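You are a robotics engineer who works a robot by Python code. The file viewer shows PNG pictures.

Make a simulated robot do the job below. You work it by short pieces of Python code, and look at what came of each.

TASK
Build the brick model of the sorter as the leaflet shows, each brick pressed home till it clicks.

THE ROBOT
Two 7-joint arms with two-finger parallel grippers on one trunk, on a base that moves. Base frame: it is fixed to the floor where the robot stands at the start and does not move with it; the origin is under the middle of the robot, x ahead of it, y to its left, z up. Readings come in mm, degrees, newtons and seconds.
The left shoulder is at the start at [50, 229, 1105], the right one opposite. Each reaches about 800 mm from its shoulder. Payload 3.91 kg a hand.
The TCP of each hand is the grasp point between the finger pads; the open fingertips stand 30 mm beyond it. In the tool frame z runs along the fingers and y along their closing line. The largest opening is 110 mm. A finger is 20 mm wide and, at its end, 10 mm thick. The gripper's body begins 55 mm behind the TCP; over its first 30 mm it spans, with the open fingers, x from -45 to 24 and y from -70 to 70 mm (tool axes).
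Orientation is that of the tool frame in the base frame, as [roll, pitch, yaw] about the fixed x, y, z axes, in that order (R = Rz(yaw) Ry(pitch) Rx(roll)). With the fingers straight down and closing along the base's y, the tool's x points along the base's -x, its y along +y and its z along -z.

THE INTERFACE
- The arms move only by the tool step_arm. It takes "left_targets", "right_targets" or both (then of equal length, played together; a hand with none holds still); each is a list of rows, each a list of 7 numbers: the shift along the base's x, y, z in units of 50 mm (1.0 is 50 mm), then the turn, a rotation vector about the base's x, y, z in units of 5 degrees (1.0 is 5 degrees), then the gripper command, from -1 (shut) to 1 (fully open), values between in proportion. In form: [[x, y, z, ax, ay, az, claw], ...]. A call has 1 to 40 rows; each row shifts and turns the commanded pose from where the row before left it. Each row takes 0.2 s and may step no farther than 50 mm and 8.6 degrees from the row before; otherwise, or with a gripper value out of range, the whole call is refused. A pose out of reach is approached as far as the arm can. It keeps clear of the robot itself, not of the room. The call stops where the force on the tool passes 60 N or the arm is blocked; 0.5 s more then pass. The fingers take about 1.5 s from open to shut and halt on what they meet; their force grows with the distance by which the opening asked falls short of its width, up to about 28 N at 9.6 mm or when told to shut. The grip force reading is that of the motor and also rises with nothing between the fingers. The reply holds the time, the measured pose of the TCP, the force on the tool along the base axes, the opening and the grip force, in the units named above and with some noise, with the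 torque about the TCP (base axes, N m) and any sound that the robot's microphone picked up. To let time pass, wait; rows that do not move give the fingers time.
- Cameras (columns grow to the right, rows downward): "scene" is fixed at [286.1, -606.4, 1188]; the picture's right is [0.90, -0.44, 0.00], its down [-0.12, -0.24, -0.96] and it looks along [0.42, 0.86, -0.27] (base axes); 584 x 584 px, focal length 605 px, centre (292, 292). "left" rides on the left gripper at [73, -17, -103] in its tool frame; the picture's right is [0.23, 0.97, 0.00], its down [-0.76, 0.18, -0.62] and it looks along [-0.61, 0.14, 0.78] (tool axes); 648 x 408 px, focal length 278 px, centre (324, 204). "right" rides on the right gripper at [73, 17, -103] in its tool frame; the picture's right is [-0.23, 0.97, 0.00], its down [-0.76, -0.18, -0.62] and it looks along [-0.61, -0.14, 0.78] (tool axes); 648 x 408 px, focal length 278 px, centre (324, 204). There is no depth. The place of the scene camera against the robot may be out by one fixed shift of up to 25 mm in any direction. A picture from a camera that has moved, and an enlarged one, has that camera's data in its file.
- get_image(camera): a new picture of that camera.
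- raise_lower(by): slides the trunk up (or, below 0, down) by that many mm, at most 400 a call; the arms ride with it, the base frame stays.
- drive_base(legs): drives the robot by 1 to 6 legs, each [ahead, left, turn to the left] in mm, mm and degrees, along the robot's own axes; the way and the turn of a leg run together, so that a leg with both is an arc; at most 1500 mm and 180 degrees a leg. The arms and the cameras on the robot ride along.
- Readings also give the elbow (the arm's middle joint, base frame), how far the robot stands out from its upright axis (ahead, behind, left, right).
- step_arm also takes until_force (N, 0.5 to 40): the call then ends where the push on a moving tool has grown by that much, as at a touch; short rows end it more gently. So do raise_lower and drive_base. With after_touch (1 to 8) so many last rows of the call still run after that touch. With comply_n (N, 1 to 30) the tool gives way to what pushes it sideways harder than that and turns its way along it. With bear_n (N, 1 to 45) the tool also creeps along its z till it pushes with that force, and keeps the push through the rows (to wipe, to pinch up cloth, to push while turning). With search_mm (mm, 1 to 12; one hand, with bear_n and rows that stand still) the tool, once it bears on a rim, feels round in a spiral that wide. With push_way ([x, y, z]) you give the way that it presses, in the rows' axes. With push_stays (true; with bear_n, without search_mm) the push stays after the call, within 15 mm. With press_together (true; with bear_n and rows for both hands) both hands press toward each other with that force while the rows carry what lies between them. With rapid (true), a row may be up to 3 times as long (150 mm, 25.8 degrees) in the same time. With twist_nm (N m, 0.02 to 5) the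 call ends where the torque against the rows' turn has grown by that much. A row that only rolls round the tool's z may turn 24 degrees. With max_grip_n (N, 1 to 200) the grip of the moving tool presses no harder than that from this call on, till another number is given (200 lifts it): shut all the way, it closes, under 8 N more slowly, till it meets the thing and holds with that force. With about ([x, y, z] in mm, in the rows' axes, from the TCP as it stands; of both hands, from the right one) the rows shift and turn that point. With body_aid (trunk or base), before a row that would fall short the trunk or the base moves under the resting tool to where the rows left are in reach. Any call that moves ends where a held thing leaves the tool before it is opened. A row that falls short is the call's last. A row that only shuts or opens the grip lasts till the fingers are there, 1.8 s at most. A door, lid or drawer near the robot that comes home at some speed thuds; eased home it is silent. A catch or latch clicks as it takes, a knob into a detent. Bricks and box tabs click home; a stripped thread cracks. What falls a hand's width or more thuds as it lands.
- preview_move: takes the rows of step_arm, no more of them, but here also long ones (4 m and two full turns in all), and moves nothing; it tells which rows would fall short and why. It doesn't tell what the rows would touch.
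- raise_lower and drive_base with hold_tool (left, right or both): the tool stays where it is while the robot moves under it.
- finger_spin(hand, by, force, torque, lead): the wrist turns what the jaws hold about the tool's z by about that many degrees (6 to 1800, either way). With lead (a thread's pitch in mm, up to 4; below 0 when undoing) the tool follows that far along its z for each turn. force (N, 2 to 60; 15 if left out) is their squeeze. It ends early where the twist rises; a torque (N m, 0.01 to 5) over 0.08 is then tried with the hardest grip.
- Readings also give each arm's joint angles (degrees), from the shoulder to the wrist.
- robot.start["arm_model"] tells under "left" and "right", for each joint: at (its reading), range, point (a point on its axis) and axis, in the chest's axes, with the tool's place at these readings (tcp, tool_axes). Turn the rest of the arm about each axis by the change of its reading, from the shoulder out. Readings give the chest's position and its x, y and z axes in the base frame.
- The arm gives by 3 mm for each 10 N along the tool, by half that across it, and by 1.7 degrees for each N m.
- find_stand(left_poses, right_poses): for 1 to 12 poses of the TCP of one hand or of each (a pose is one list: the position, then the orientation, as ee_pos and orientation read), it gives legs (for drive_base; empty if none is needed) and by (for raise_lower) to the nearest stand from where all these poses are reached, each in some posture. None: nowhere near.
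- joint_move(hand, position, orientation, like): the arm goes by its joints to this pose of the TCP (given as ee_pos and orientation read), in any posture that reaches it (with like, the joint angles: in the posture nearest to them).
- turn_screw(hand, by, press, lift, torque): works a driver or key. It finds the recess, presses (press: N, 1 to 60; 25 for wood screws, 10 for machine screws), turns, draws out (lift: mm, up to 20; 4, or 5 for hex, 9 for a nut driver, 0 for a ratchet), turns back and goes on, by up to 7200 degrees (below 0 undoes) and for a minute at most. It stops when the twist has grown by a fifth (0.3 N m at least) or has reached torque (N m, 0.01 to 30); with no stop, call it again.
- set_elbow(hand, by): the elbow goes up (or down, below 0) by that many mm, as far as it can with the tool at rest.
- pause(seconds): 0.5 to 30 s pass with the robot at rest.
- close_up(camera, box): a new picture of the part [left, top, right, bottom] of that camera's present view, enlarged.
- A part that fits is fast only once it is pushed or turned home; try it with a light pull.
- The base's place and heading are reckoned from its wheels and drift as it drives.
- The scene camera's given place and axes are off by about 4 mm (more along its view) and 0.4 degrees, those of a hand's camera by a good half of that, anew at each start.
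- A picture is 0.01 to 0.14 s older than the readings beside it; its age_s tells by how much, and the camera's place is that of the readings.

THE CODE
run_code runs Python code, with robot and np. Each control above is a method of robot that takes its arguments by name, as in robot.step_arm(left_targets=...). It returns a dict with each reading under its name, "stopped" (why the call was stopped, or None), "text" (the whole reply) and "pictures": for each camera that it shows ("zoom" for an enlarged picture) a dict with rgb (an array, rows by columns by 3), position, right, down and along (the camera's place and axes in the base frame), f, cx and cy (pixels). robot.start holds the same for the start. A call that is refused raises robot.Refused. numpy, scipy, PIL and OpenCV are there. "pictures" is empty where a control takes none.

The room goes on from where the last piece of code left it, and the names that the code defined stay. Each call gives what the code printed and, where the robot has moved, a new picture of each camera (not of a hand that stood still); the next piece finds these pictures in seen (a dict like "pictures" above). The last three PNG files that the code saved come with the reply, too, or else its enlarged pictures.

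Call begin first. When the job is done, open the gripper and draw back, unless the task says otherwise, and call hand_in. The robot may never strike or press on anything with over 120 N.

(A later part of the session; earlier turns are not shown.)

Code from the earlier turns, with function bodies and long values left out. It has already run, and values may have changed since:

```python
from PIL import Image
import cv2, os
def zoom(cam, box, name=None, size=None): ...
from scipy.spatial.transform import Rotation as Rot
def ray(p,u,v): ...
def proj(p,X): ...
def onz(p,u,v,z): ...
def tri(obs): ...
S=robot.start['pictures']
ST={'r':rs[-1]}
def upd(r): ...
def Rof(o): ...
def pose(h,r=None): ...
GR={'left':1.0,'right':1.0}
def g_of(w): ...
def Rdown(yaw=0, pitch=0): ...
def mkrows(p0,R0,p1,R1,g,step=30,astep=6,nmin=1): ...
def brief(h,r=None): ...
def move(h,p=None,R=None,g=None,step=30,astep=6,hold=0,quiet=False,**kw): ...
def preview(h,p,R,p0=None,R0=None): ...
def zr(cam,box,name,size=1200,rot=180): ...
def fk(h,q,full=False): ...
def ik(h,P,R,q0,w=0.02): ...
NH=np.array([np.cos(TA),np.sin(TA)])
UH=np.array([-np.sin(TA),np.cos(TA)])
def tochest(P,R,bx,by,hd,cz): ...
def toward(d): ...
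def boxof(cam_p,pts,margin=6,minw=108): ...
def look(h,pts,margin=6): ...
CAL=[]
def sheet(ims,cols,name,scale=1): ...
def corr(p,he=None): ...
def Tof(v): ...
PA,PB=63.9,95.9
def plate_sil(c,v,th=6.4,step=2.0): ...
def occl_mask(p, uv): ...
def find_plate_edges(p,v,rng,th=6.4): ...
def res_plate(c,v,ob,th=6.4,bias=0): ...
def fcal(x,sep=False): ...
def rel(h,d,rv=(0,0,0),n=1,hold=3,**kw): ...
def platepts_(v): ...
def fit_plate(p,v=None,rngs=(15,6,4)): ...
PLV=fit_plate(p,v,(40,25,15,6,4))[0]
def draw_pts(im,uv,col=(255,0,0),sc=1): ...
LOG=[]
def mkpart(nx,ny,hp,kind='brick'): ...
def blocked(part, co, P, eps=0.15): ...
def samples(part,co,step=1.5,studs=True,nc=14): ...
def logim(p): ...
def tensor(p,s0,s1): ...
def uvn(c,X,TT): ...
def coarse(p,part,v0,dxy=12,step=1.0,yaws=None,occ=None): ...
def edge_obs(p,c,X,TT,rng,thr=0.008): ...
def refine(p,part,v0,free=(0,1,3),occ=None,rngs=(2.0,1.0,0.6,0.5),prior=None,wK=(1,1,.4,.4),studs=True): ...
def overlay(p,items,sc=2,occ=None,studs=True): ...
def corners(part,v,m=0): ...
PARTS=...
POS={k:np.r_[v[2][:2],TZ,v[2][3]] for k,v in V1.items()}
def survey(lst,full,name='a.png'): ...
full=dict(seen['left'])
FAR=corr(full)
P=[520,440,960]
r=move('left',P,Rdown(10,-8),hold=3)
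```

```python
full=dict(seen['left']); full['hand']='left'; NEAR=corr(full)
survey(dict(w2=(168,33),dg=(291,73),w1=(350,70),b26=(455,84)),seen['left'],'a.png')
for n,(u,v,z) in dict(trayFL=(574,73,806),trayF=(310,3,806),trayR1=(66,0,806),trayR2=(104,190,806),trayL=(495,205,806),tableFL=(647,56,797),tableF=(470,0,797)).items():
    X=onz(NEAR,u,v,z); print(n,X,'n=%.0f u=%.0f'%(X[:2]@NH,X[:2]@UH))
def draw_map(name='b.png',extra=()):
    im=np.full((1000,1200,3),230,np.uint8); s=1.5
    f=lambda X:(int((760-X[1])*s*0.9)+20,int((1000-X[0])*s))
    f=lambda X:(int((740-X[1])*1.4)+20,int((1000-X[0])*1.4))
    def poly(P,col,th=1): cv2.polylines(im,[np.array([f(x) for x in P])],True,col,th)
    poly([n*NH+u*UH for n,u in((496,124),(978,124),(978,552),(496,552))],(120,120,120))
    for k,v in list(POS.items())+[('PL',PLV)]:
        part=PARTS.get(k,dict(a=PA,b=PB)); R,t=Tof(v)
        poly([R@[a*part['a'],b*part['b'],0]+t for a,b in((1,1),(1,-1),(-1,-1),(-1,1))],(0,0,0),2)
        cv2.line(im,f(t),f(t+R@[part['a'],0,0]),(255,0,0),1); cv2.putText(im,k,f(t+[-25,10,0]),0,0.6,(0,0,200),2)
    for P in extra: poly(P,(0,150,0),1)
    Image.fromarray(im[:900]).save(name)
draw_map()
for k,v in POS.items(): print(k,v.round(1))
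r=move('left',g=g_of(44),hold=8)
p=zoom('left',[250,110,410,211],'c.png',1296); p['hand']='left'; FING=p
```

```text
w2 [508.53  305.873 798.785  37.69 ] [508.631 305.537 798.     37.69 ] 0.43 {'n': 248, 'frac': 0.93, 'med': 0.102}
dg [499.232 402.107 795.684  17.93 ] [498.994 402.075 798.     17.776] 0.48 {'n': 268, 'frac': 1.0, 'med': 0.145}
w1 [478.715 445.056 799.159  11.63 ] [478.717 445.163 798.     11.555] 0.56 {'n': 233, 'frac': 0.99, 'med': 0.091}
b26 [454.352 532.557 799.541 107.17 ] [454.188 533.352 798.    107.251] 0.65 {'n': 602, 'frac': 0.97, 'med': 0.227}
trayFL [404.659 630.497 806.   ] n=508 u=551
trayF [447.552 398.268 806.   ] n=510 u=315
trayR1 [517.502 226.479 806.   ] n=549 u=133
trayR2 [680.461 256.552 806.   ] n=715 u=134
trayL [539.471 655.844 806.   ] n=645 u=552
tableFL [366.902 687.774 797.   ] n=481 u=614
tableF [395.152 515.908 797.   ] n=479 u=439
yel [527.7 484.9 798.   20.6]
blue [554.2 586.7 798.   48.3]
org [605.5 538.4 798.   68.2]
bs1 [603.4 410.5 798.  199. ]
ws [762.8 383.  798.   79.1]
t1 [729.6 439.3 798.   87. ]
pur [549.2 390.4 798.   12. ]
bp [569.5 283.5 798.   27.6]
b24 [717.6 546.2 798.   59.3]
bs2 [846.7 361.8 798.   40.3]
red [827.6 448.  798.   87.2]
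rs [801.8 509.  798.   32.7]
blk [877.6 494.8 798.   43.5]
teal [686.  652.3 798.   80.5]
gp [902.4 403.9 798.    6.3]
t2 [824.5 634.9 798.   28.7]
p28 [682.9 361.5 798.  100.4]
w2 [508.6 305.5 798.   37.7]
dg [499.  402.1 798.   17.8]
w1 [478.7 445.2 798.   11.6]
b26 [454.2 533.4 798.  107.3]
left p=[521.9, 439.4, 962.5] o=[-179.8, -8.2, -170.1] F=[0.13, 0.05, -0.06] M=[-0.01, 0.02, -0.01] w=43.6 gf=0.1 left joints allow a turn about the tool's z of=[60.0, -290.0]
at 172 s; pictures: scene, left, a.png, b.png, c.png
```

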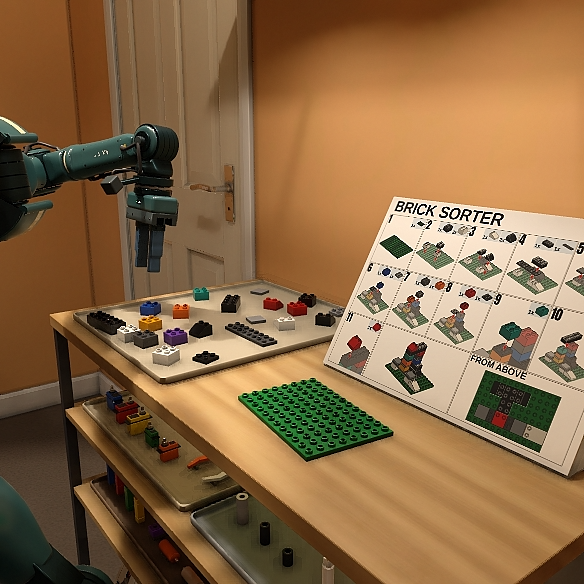

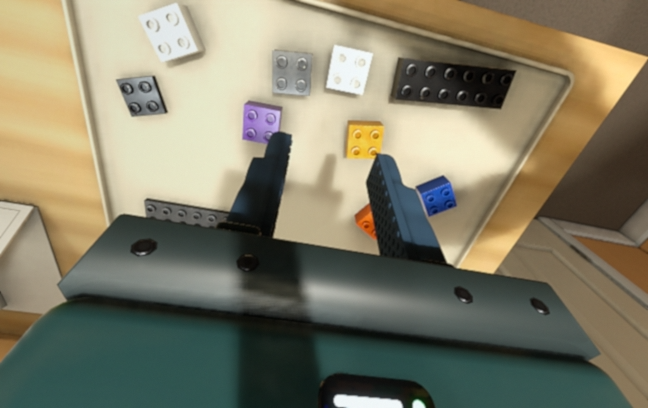

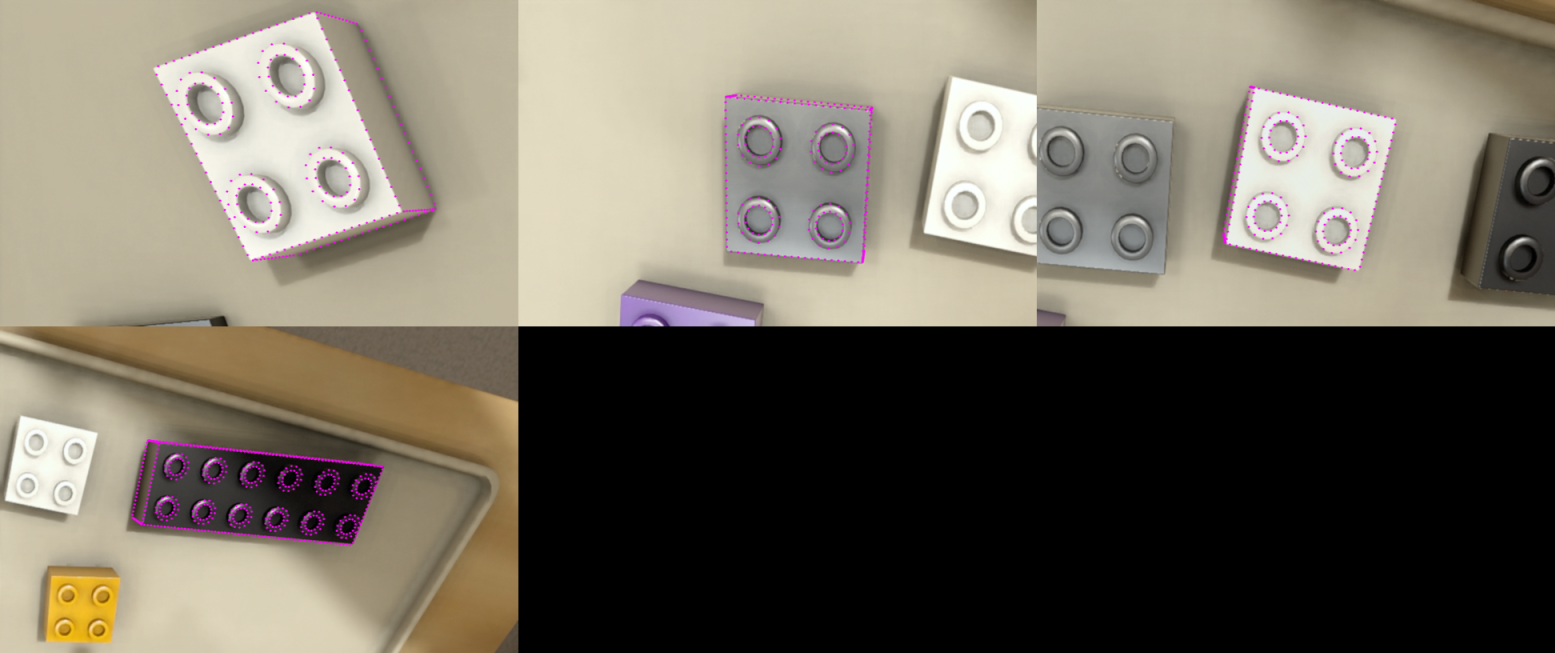

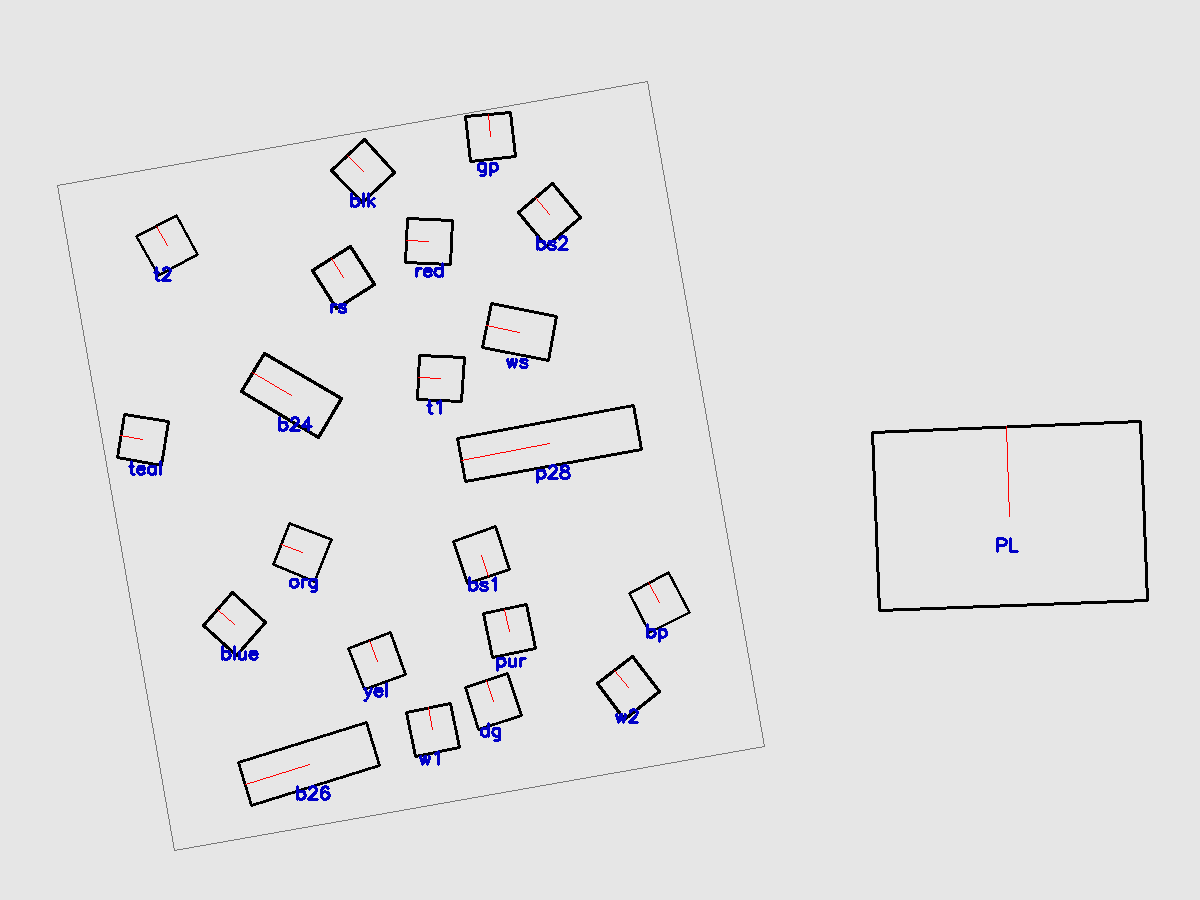

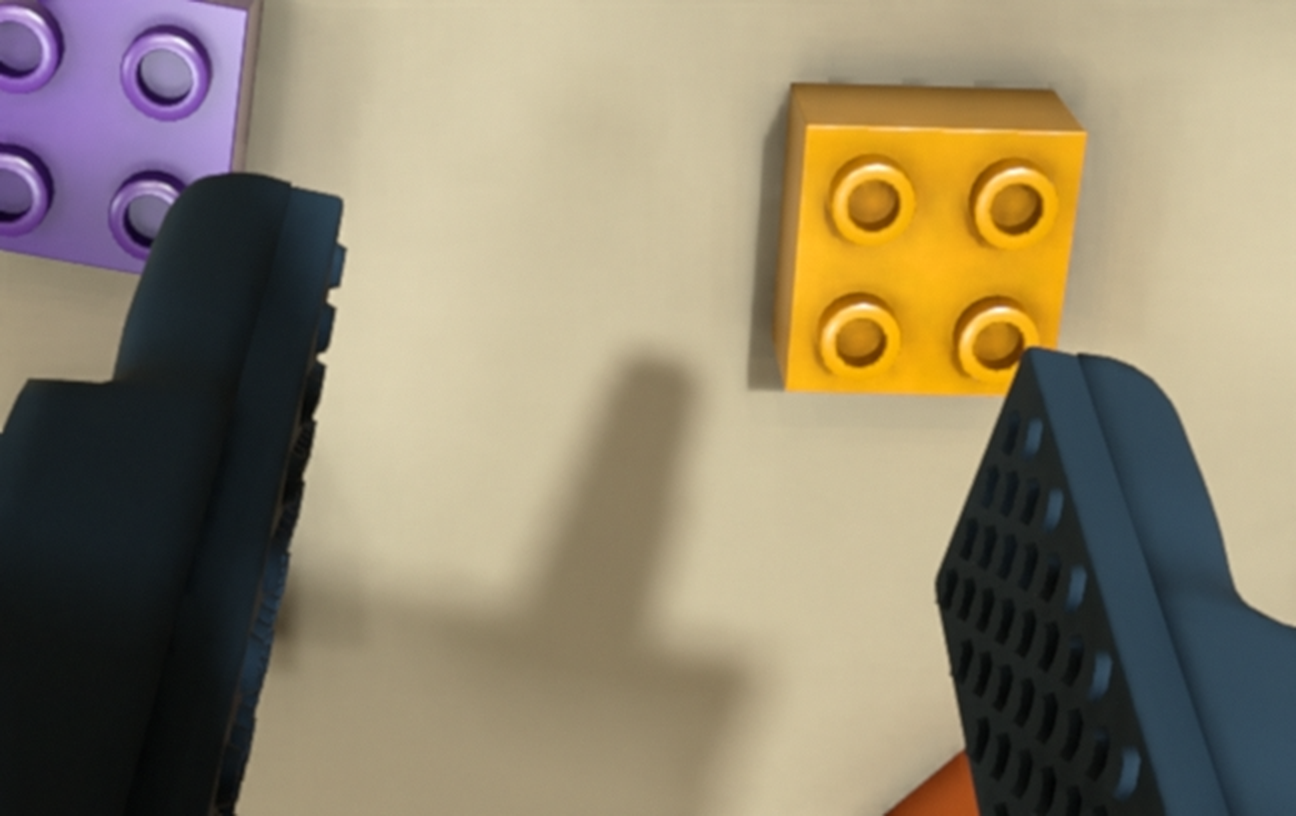

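```python
ps=[];Rs=[]
for p in CAL+[l[2] for l in LOG]:
    P=np.array(p['read']['left_ee_pos']); R=Rof(p['read']['left_orientation'])
    ps.append(R.inv().apply(p['position']-P)); Rs.append(R.inv()*Rot.from_matrix(np.array([p['right'],p['down'],p['along']]).T))
ps=np.array(ps); MP=ps.mean(0); MR=Rot.concatenate(Rs).mean(); print(MP,ps.std(0),MR.as_matrix().T, np.degrees([(MR.inv()*r).as_rotvec() for r in Rs]).std(0))
def tool_of(p):
    C=Rot.from_matrix(np.array([p['right'],p['down'],p['along']]).T); R=C*MR.inv(); return p['position']-R.apply(MP),R
FL=Rof([180,0,180])
def incam(p):
    # picture with the camera given in the hand frame H (origin TCP, z up, x away from the camera, y = tool y)
    q=dict(p); q['position']=FL.apply(MP); M=(FL*MR).as_matrix(); q['right'],q['down'],q['along']=M.T; return q
q=corr(incam(FING)); print(q['position'])
im=cv2.resize(FING['rgb'],None,fx=2,fy=2); im=(255*(im/255.)**0.6).astype(np.uint8)
w=43.6/2
for sg in(-1,1):
    for x in (-10,10):
        draw_pts(im,proj(q,[[x,sg*w,z] for z in np.arange(-30,30,1)]),sc=2)
    draw_pts(im,proj(q,[[x,sg*w,-30] for x in np.arange(-10,10,1)]),sc=2)
    draw_pts(im,proj(q,[[-10,sg*(w+y),-30] for y in np.arange(0,10.1,1)]),sc=2)
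Image.fromarray(im).save('a.png')
```

```text
[  73.224  -17.104 -103.07 ] [0.869 0.836 0.878] [[ 0.227  0.974  0.   ]
 [-0.762  0.178 -0.623]
 [-0.607  0.141  0.782]] [0.069 0.077 0.102]
[-70.813 -19.113 101.48 ]
at 172 s; pictures: a.png
```

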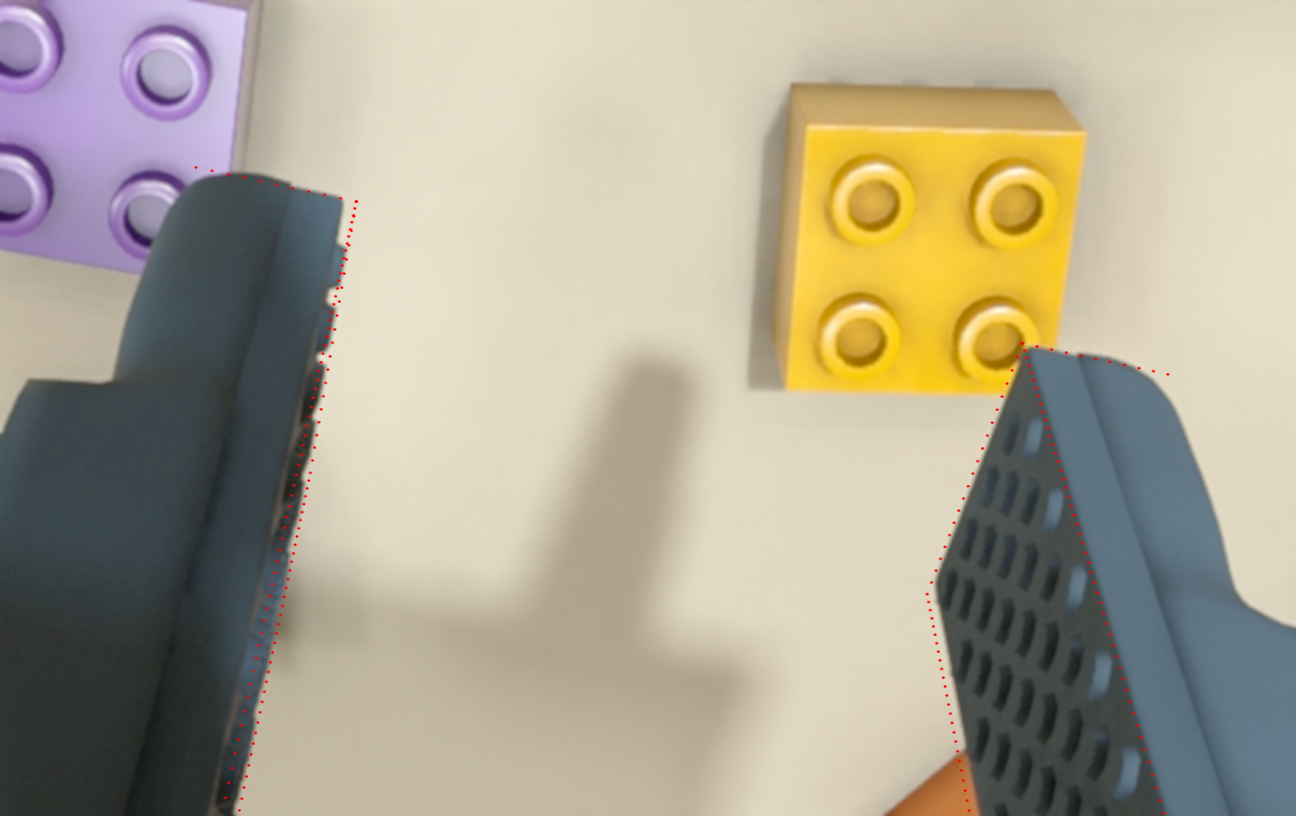

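```python
CMD={}
def resync(h,r=None):
    CMD[h]=pose(h,r)
resync('left'); resync('right')
def step(h,rows,tag='',**kw):
    r=upd(robot.step_arm(**{h+'_targets':rows},**kw))
    p,R=pose(h); d=np.array(rows)[:,:3].sum(0)*50; pc=CMD[h][0]+d
    if r['stopped'] or 'bear_n' in kw or 'comply_n' in kw or np.linalg.norm(pc-p)>3.5: CMD[h]=(p,R)
    else: CMD[h]=(pc+0.2*(p-pc),R)
    extra=[l for l in r['text'].split('\n') if not l.startswith(('left_','right_','t:','trunk travel','robot x','stands out','chest ','left joints allow','right joints allow'))]
    if extra: print('  >>',tag,extra)
    return r
def brief(h,r=None):
    r=r or ST['r']
    return f"t={r['t']} p={r[h+'_ee_pos']} o={r[h+'_orientation']} F={r.get(h+'_mean force',r[h+'_contact_force'])} M={r[h+'_moment']} w={r[h+'_gripper_width']} gf={r[h+'_grip_force']}"+(' STOP:'+str(r['stopped']) if r.get('stopped') else '')
def go(p=None,R=None,w=None,h='left',step_=30,astep=6,hold=2,quiet=True,**kw):
    p0,R0=CMD[h]
    if p is None: p=p0
    if R is None: R=R0
    if w is not None: GR[h]=g_of(w)
    rows=mkrows(p0,R0,p,R,GR[h],step_,astep)+[[0]*6+[GR[h]]]*hold
    while rows:
        r=step(h,rows[:40],**kw); rows=rows[40:]
        if r['stopped']: break
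    if not quiet or r['stopped']: print(brief(h))
    if r['stopped'] and 'until_force' not in kw: raise RuntimeError('stopped: '+str(r['stopped']))
    if not r['stopped'] and np.linalg.norm(pose(h)[0]-p)>5: raise RuntimeError('fell short '+brief(h))
    return r
def dgo(d,h='left',**kw): return go(CMD[h][0]+np.array(d,float),h=h,**kw)
go([625,325,930],Rdown(10,0),quiet=False)
go([625,325,840],Rdown(10,0),quiet=False)
r=dgo([0,0,-18],step_=0.7,hold=0,until_force=2,quiet=False)
r=upd(robot.pause(seconds=1)); print(brief('left'))
p=zoom('left',[250,110,410,211],'a.png',1296); print(tool_of(p)[0])
dgo([0,0,15],quiet=False)
```

```text
t=173.7 p=[624.2, 326.7, 927.4] o=[179.9, -0.1, -169.9] F=[0.16, -0.01, -0.17] M=[-0.02, 0.02, -0.04] w=43.6 gf=0.1
t=174.9 p=[625.2, 325.5, 837.0] o=[179.9, -0.1, -169.9] F=[0.22, -0.54, -0.96] M=[0.01, -0.03, -0.02] w=43.6 gf=0.1
  >>  ["stopped in row 9 (left hand): the force on the tool changed by as much as was asked; the commanded pose now lies on the row's line, as far along as the tool got"]
t=177.2 p=[626.0, 326.6, 834.6] o=[179.9, -0.1, -170.0] F=[-0.2, -1.1, 0.3] M=[-0.01, -0.04, -0.03] w=43.6 gf=0.1 STOP:stopped in row 9 (left hand): the force on the tool changed by as much as was asked; the commanded pose now lies on the row's line, as far along as the tool got
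t=178.2 p=[626.1, 326.6, 834.7] o=[179.9, -0.1, -170.0] F=[-0.18, -0.08, -0.03] M=[0.01, -0.01, -0.01] w=43.6 gf=0.1
[625.995 325.966 833.225]
t=178.8 p=[625.1, 325.1, 847.9] o=[179.9, -0.1, -170.0] F=[-0.36, -0.58, 0.25] M=[0.01, -0.02, 0.03] w=43.6 gf=0.0
at 179 s; pictures: scene, left, a.png
```

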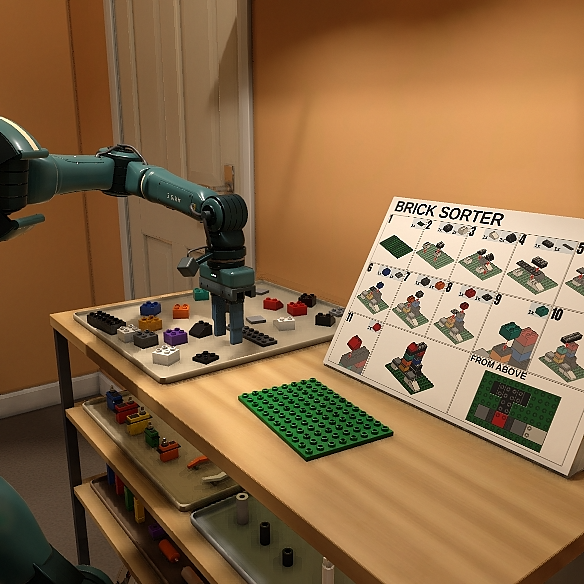

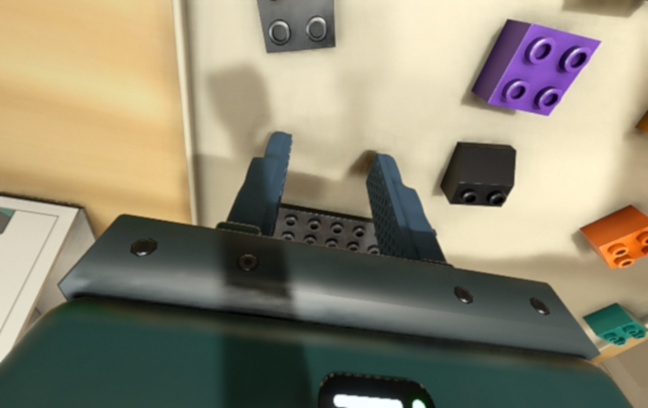

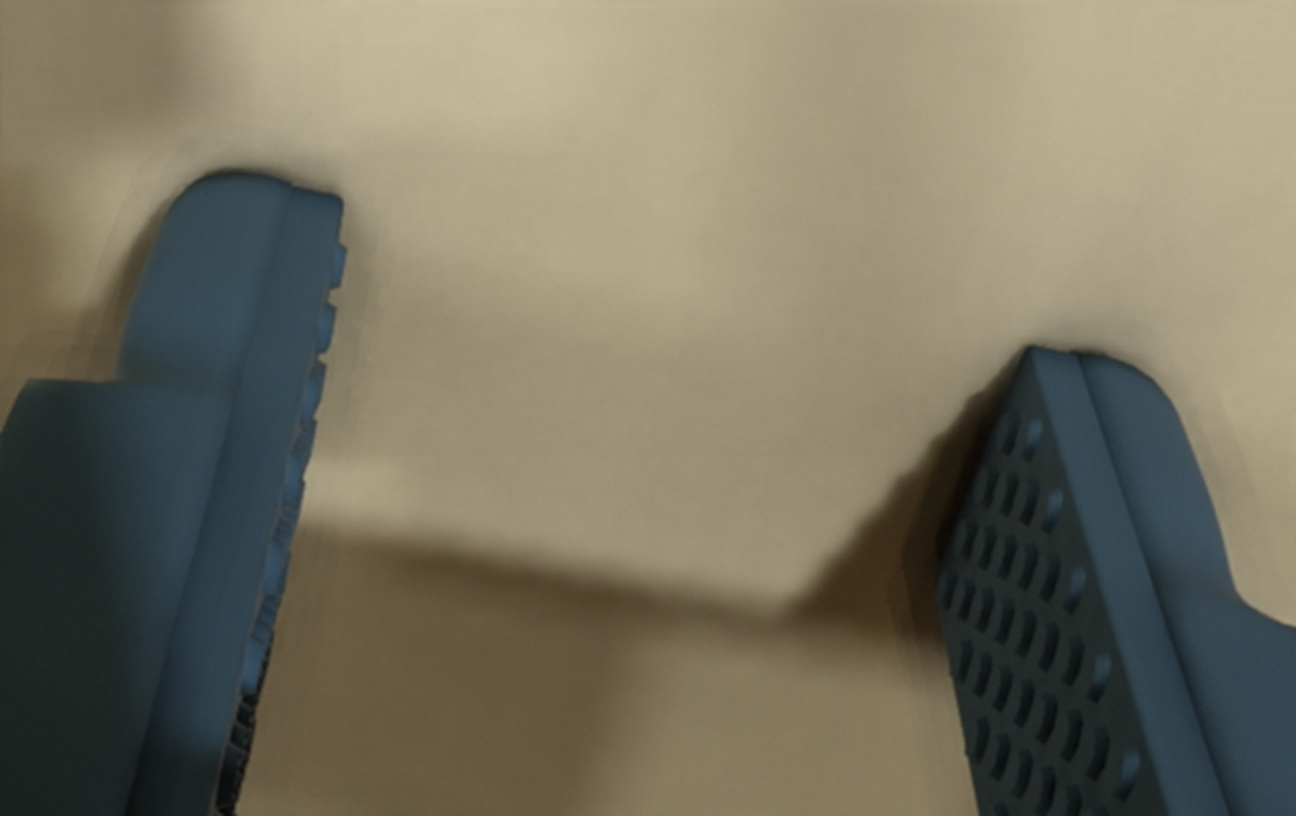

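```python
dgo([0,0,-8],quiet=False)
r=dgo([0,0,-16],step_=0.5,hold=0,until_force=5,quiet=False)
r=upd(robot.pause(seconds=1)); print(brief('left'))
for i in range(3):
    r=dgo([0,0,-1],hold=4,quiet=False); print(CMD['left'][0])
p=zoom('left',[250,110,410,211],'a.png',1296); print(tool_of(p)[0])
dgo([0,0,15],quiet=False)
```

```text
t=179.5 p=[625.5, 324.8, 840.5] o=[179.9, -0.2, -169.9] F=[0.26, -0.3, -0.27] M=[-0.03, 0.02, 0.02] w=43.6 gf=0.1
  >>  ["stopped in row 21 (left hand): the force on the tool changed by as much as was asked; the commanded pose now lies on the row's line, as far along as the tool got"]
t=184.2 p=[625.3, 325.8, 834.4] o=[179.9, -0.1, -169.9] F=[0.2, 0.8, 0.4] M=[0.01, 0.0, -0.01] w=43.3 gf=0.1 STOP:stopped in row 21 (left hand): the force on the tool changed by as much as was asked; the commanded pose now lies on the row's line, as far along as the tool got
t=185.2 p=[625.4, 325.7, 834.4] o=[179.9, -0.1, -170.0] F=[-0.32, 0.28, 0.1] M=[0.02, 0.01, 0.01] w=43.7 gf=0.0
t=186.3 p=[625.3, 325.7, 834.3] o=[-180.0, -0.1, -170.0] F=[-0.41, 0.36, 2.42] M=[-0.03, -0.01, 0.0] w=43.5 gf=0.1
[625.3  325.78 833.58]
t=187.4 p=[625.4, 325.7, 834.3] o=[-180.0, -0.1, -170.0] F=[-1.07, -0.3, 6.79] M=[0.0, 0.07, 0.04] w=43.5 gf=0.0
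[625.32  325.764 832.924]
t=188.5 p=[625.4, 325.7, 834.3] o=[-180.0, -0.1, -170.0] F=[-1.13, -0.64, 6.63] M=[0.0, 0.06, 0.04] w=43.5 gf=0.1
[625.336 325.751 832.399]
[627.173 324.93  834.701]
t=189.2 p=[626.4, 326.5, 845.9] o=[179.9, -0.1, -170.0] F=[-0.14, -0.04, -0.32] M=[0.04, -0.01, 0.01] w=43.7 gf=0.1
at 189 s; pictures: scene, left, a.png
```

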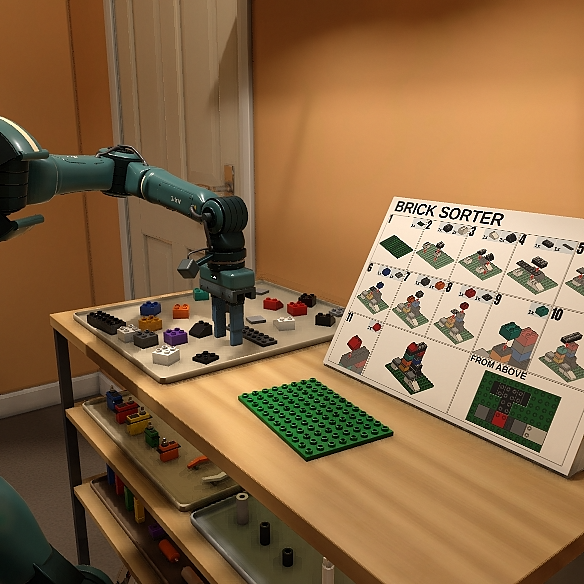

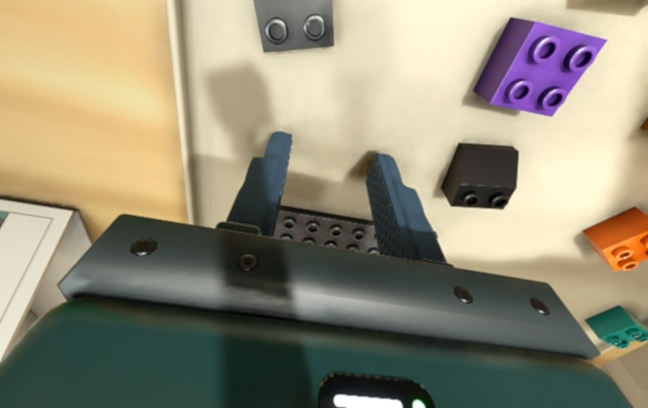

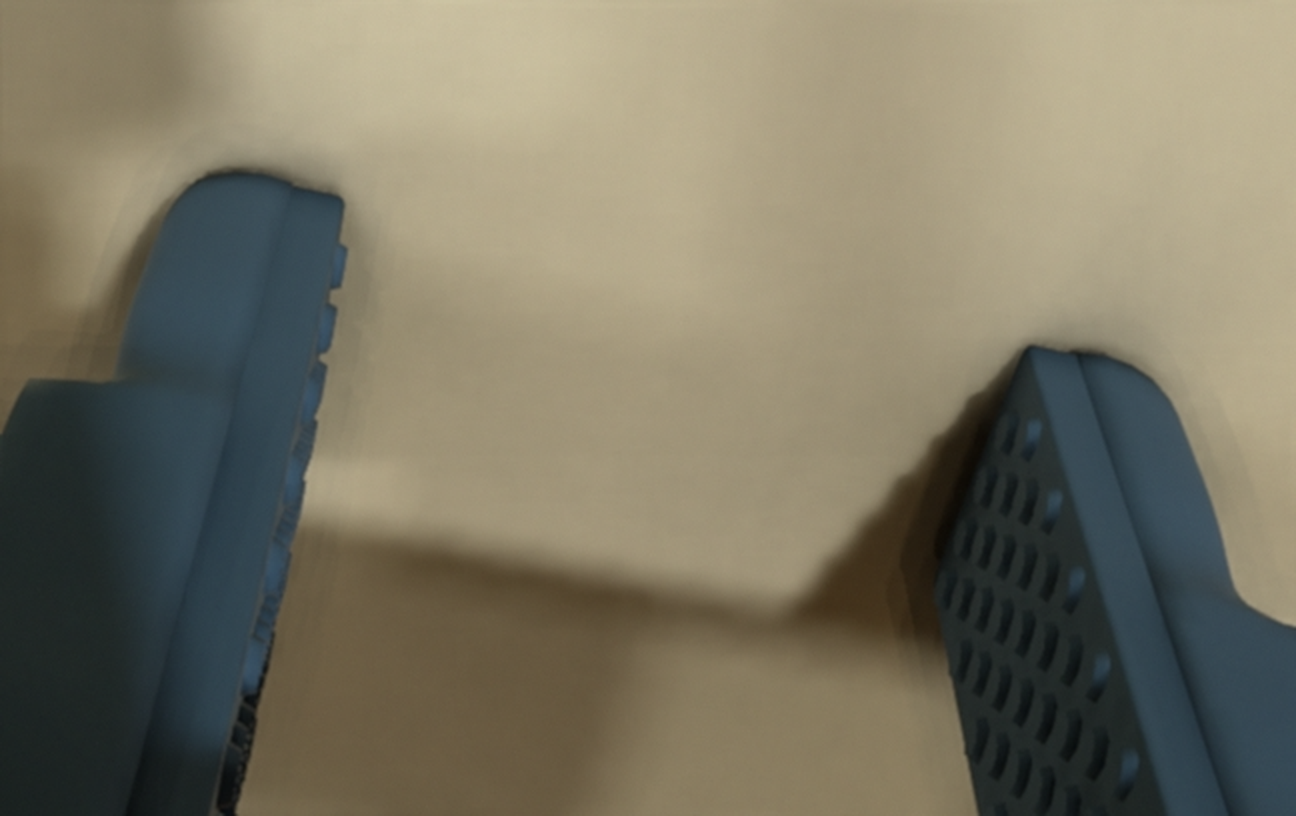

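```python
ims=[]
for k in ('bs1','pur','org'):
    part=PARTS[k]; v=POS[k].copy(); p=look('left',corners(part,v,6),0)
    for z0 in (798,803):
        v=POS[k].copy(); v[2]=z0
        v,_=coarse(p,part,v,6,0.7); v,info=refine(p,part,v,(0,1,2,3)); print(k,POS[k],v,info)
    ims.append(overlay(p,[(part,v)],1))
go([670,361,865],Rdown(10,0),w=80,quiet=False)
k='p28'; part=PARTS[k]; p=look('left',corners(part,POS[k],4),0); v,_=coarse(p,part,POS[k],6,0.7); v,info=refine(p,part,v,(0,1,2,3)); print(k,POS[k],v,info); ims.append(overlay(p,[(part,v)],1))
go([670,361,920],Rdown(10,0),w=110,quiet=False)
k='p28'; part=PARTS[k]; p=look('left',corners(part,POS[k],4),0); v,_=coarse(p,part,POS[k],6,0.7); v,info=refine(p,part,v,(0,1,2,3)); print(k,POS[k],v,info); ims.append(overlay(p,[(part,v)],1))
sheet(ims,3,'a.png')
```

```text
bs1 [603.439 410.491 798.    198.954] [605.539 411.095 799.321 198.716] {'n': 211, 'frac': 1.0, 'med': 0.087}
bs1 [603.439 410.491 798.    198.954] [605.538 411.091 799.327 198.712] {'n': 211, 'frac': 1.0, 'med': 0.086}
pur [549.229 390.352 798.     12.   ] [551.331 390.704 800.19   11.52 ] {'n': 225, 'frac': 0.98, 'med': 0.079}
pur [549.229 390.352 798.     12.   ] [551.331 390.705 800.187  11.518] {'n': 227, 'frac': 0.99, 'med': 0.079}
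org [605.472 538.368 798.     68.179] [608.278 540.263 798.278  67.987] {'n': 169, 'frac': 0.67, 'med': 0.065}
org [605.472 538.368 798.     68.179] [608.274 540.252 798.284  67.987] {'n': 169, 'frac': 0.67, 'med': 0.063}
t=190.1 p=[670.7, 361.7, 864.2] o=[-179.7, 0.3, -170.0] F=[0.39, 0.31, 0.25] M=[-0.01, 0.0, 0.02] w=79.4 gf=0.0
p28 [682.914 361.459 798.    100.42 ] [683.531 360.978 799.241 100.479] {'n': 639, 'frac': 0.86, 'med': 0.167}
t=191.1 p=[670.4, 360.4, 920.6] o=[-179.9, 0.0, -170.0] F=[-0.23, -0.14, 0.56] M=[-0.02, 0.01, 0.02] w=109.6 gf=0.1
p28 [682.914 361.459 798.    100.42 ] [682.508 362.799 799.377 100.445] {'n': 720, 'frac': 0.97, 'med': 0.151}
at 191 s; pictures: scene, left, a.png
```

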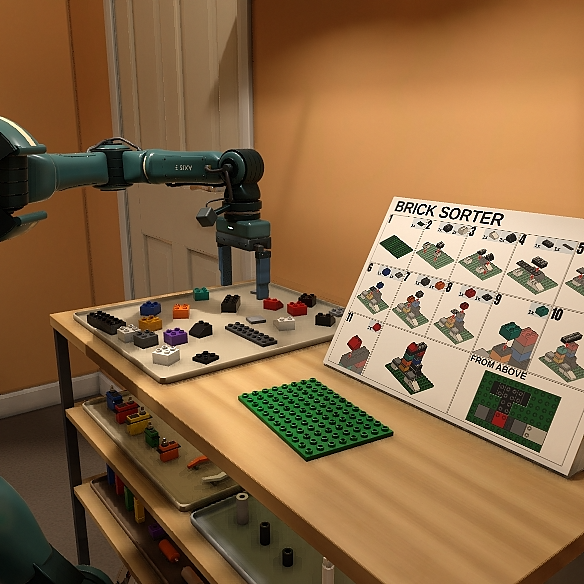

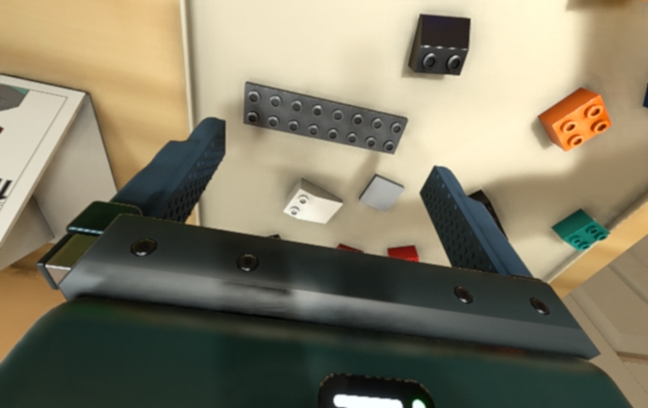

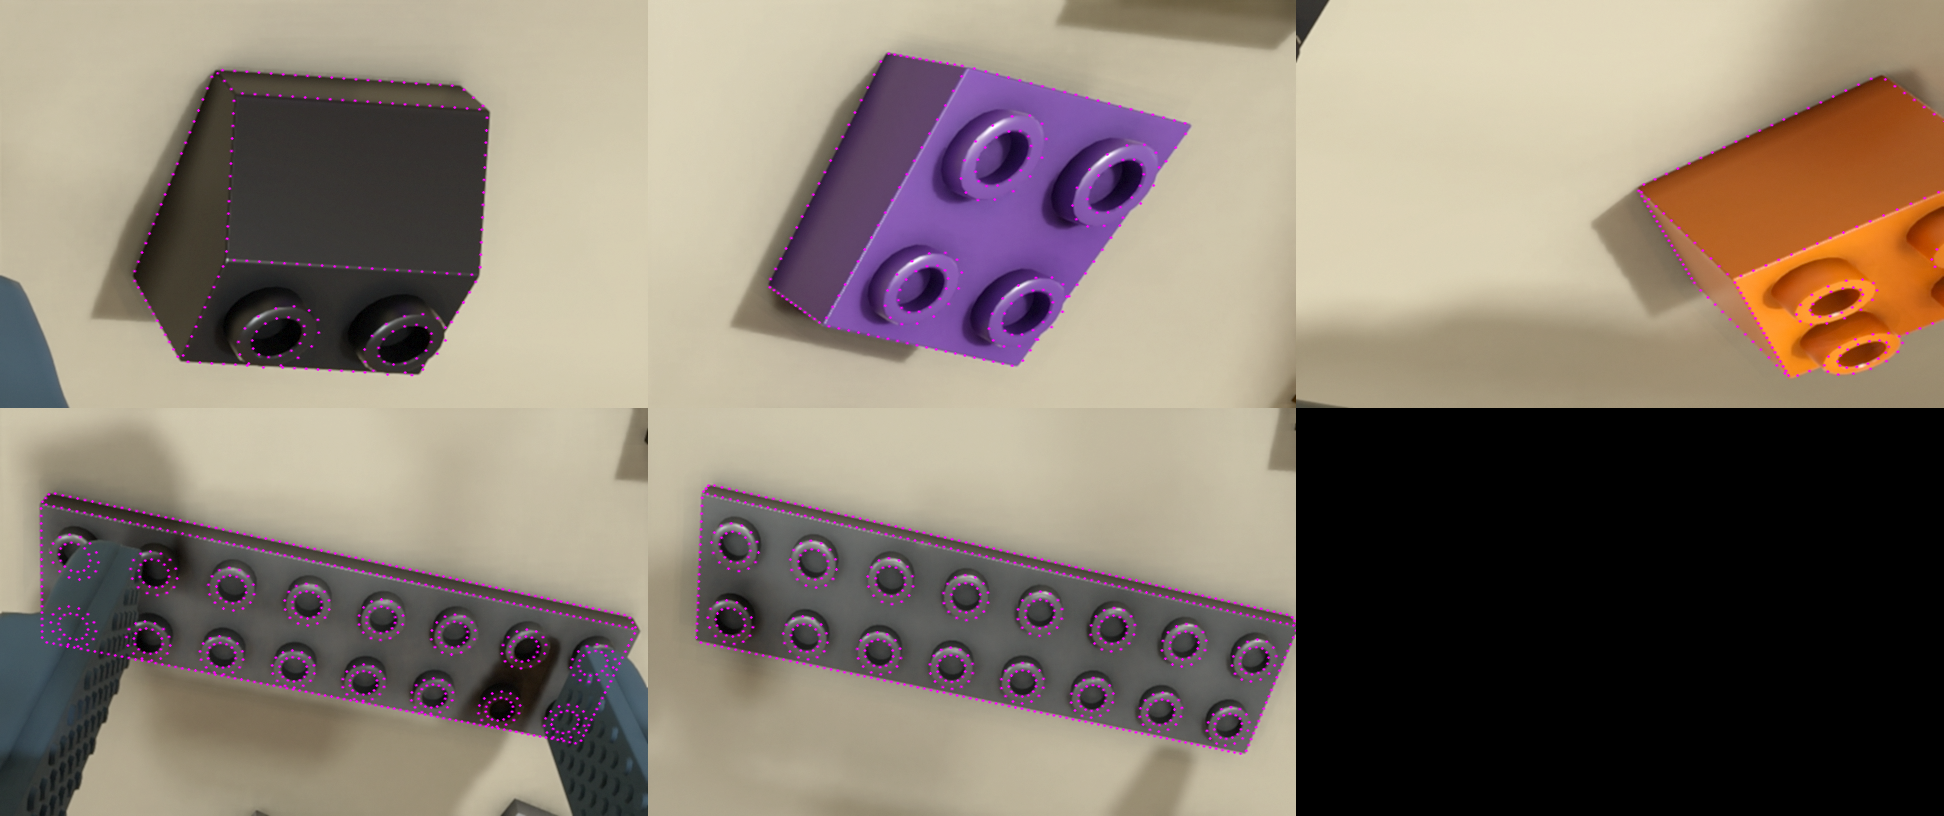

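```python
FP={}
for w in (110,44,0):
    go(w=w,hold=9,quiet=False)
    wr=ST['r']['left_gripper_width']
    q=corr(incam(dict(seen['left'],hand='left')))
    for sg in (-1,1):
        c=proj(q,[-10,sg*wr/2,-30]); p=zoom('left',[int(c[0]-54),int(c[1]-20),int(c[0]+54),int(c[1]+48)]); p['hand']='left'; FP[(w,sg)]=(p,wr)
ims=[]
for sg in (-1,1):
  for w in (110,44,0):
    p,wr=FP[(w,sg)]; q=corr(incam(p)); im=(255*(p['rgb']/255.)**0.6).astype(np.uint8)
    for x in (-10,10): draw_pts(im,proj(q,[[x,sg*wr/2,z] for z in np.arange(-30,30,1)]))
    draw_pts(im,proj(q,[[x,sg*wr/2,-30] for x in np.arange(-10,10,1)])); draw_pts(im,proj(q,[[-10,sg*(wr/2+y),-30] for y in np.arange(0,10.1,1)]))
    ims.append(im); print(w,sg,wr,proj(q,[-10,sg*wr/2,-30]))
sheet(ims,3,'a.png')
```

```text
t=193.2 p=[670.3, 360.5, 920.3] o=[-179.9, -0.1, -170.0] F=[0.06, -0.11, 0.08] M=[-0.05, 0.01, 0.0] w=109.6 gf=0.1
t=196.2 p=[670.3, 360.5, 920.3] o=[-179.9, -0.1, -170.0] F=[0.16, 0.08, -0.07] M=[-0.01, -0.02, -0.01] w=43.6 gf=0.1
t=199.0 p=[670.3, 360.5, 920.3] o=[-179.9, -0.1, -170.0] F=[-0.15, -0.04, -0.08] M=[0.03, -0.02, 0.0] w=0.1 gf=21.3
110 -1 109.6 [329.388 124.182]
44 -1 43.6 [329.394 125.72 ]
0 -1 0.1 [329.08  125.274]
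110 1 109.6 [327.432 125.314]
44 1 43.6 [326.034 122.969]
0 1 0.1 [324.214 125.515]
at 199 s; pictures: scene, left, a.png
```

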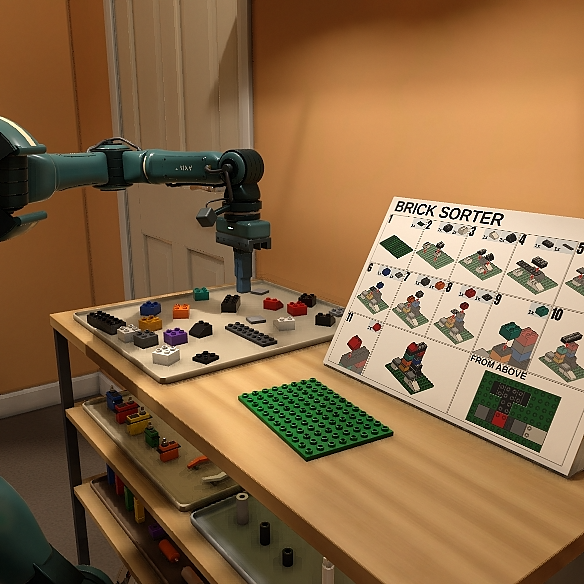

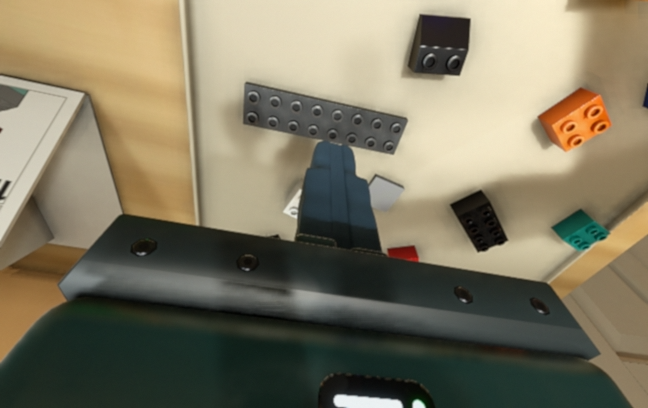

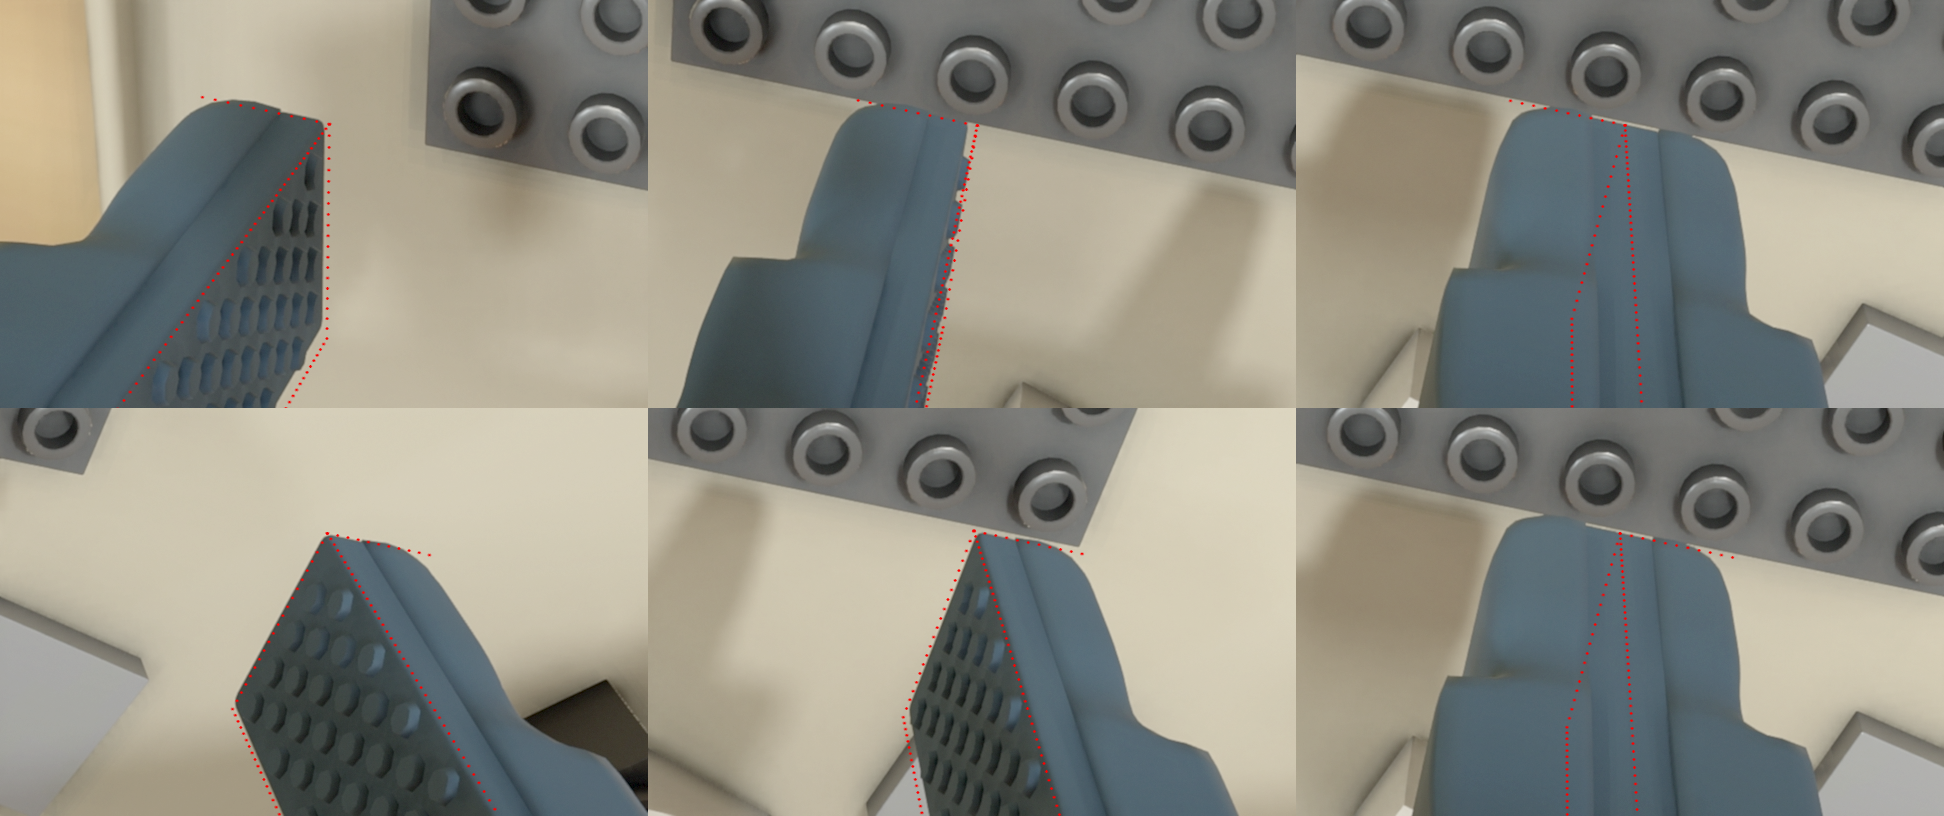

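```python
def touch(d=-20,f=4,st=0.6):
    r=dgo([0,0,d],step_=st,hold=0,until_force=f)
    r=upd(robot.pause(seconds=0.6)); p=robot.get_image(camera='left')['pictures']['left']
    z=(r['left_ee_pos'][2]+tool_of(p)[0][2])/2; print('touch z',r['left_ee_pos'][2],tool_of(p)[0][2].round(1),r['left_mean force']); return z
def szoom(X,name=None,w=98,size=900):
    c=proj(S['scene'],X); l=int(np.clip(c[0]-w/2,0,584-w)); t=int(np.clip(c[1]-w/2,0,584-w)); return zoom('scene',[l,t,l+w,t+w],name,size)
go([625,325,900],Rdown(10,0),w=44,hold=8); go([625,325,842]); touch()
szoom([625,340,810],'a.png'); dgo([0,0,60])
go([560,185,895]); go([560,185,842]); touch()
szoom([560,200,810],'b.png'); dgo([0,0,60])
```

```text
>>  ["stopped in row 16 (left hand): the force on the tool changed by as much as was asked; the commanded pose now lies on the row's line, as far along as the tool got"]
t=205.9 p=[625.9, 324.6, 833.9] o=[-179.9, 0.0, -170.0] F=[-0.1, 0.2, -0.1] M=[0.0, -0.02, -0.02] w=44.4 gf=0.1 STOP:stopped in row 16 (left hand): the force on the tool changed by as much as was asked; the commanded pose now lies on the row's line, as far along as the tool got
touch z 834.8 834.1 [0.06, 0.03, 0.28]
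  >>  ["stopped in row 24 (left hand): the force on the tool changed by as much as was asked; the commanded pose now lies on the row's line, as far along as the tool got"]
t=215.4 p=[558.3, 183.1, 829.3] o=[179.8, 0.0, -170.0] F=[0.9, 0.1, 1.2] M=[-0.01, -0.01, -0.03] w=44.4 gf=0.0 STOP:stopped in row 24 (left hand): the force on the tool changed by as much as was asked; the commanded pose now lies on the row's line, as far along as the tool got
touch z 829.3 830.5 [-0.46, 0.07, 0.5]
at 217 s; pictures: scene, left, a.png, b.png
```

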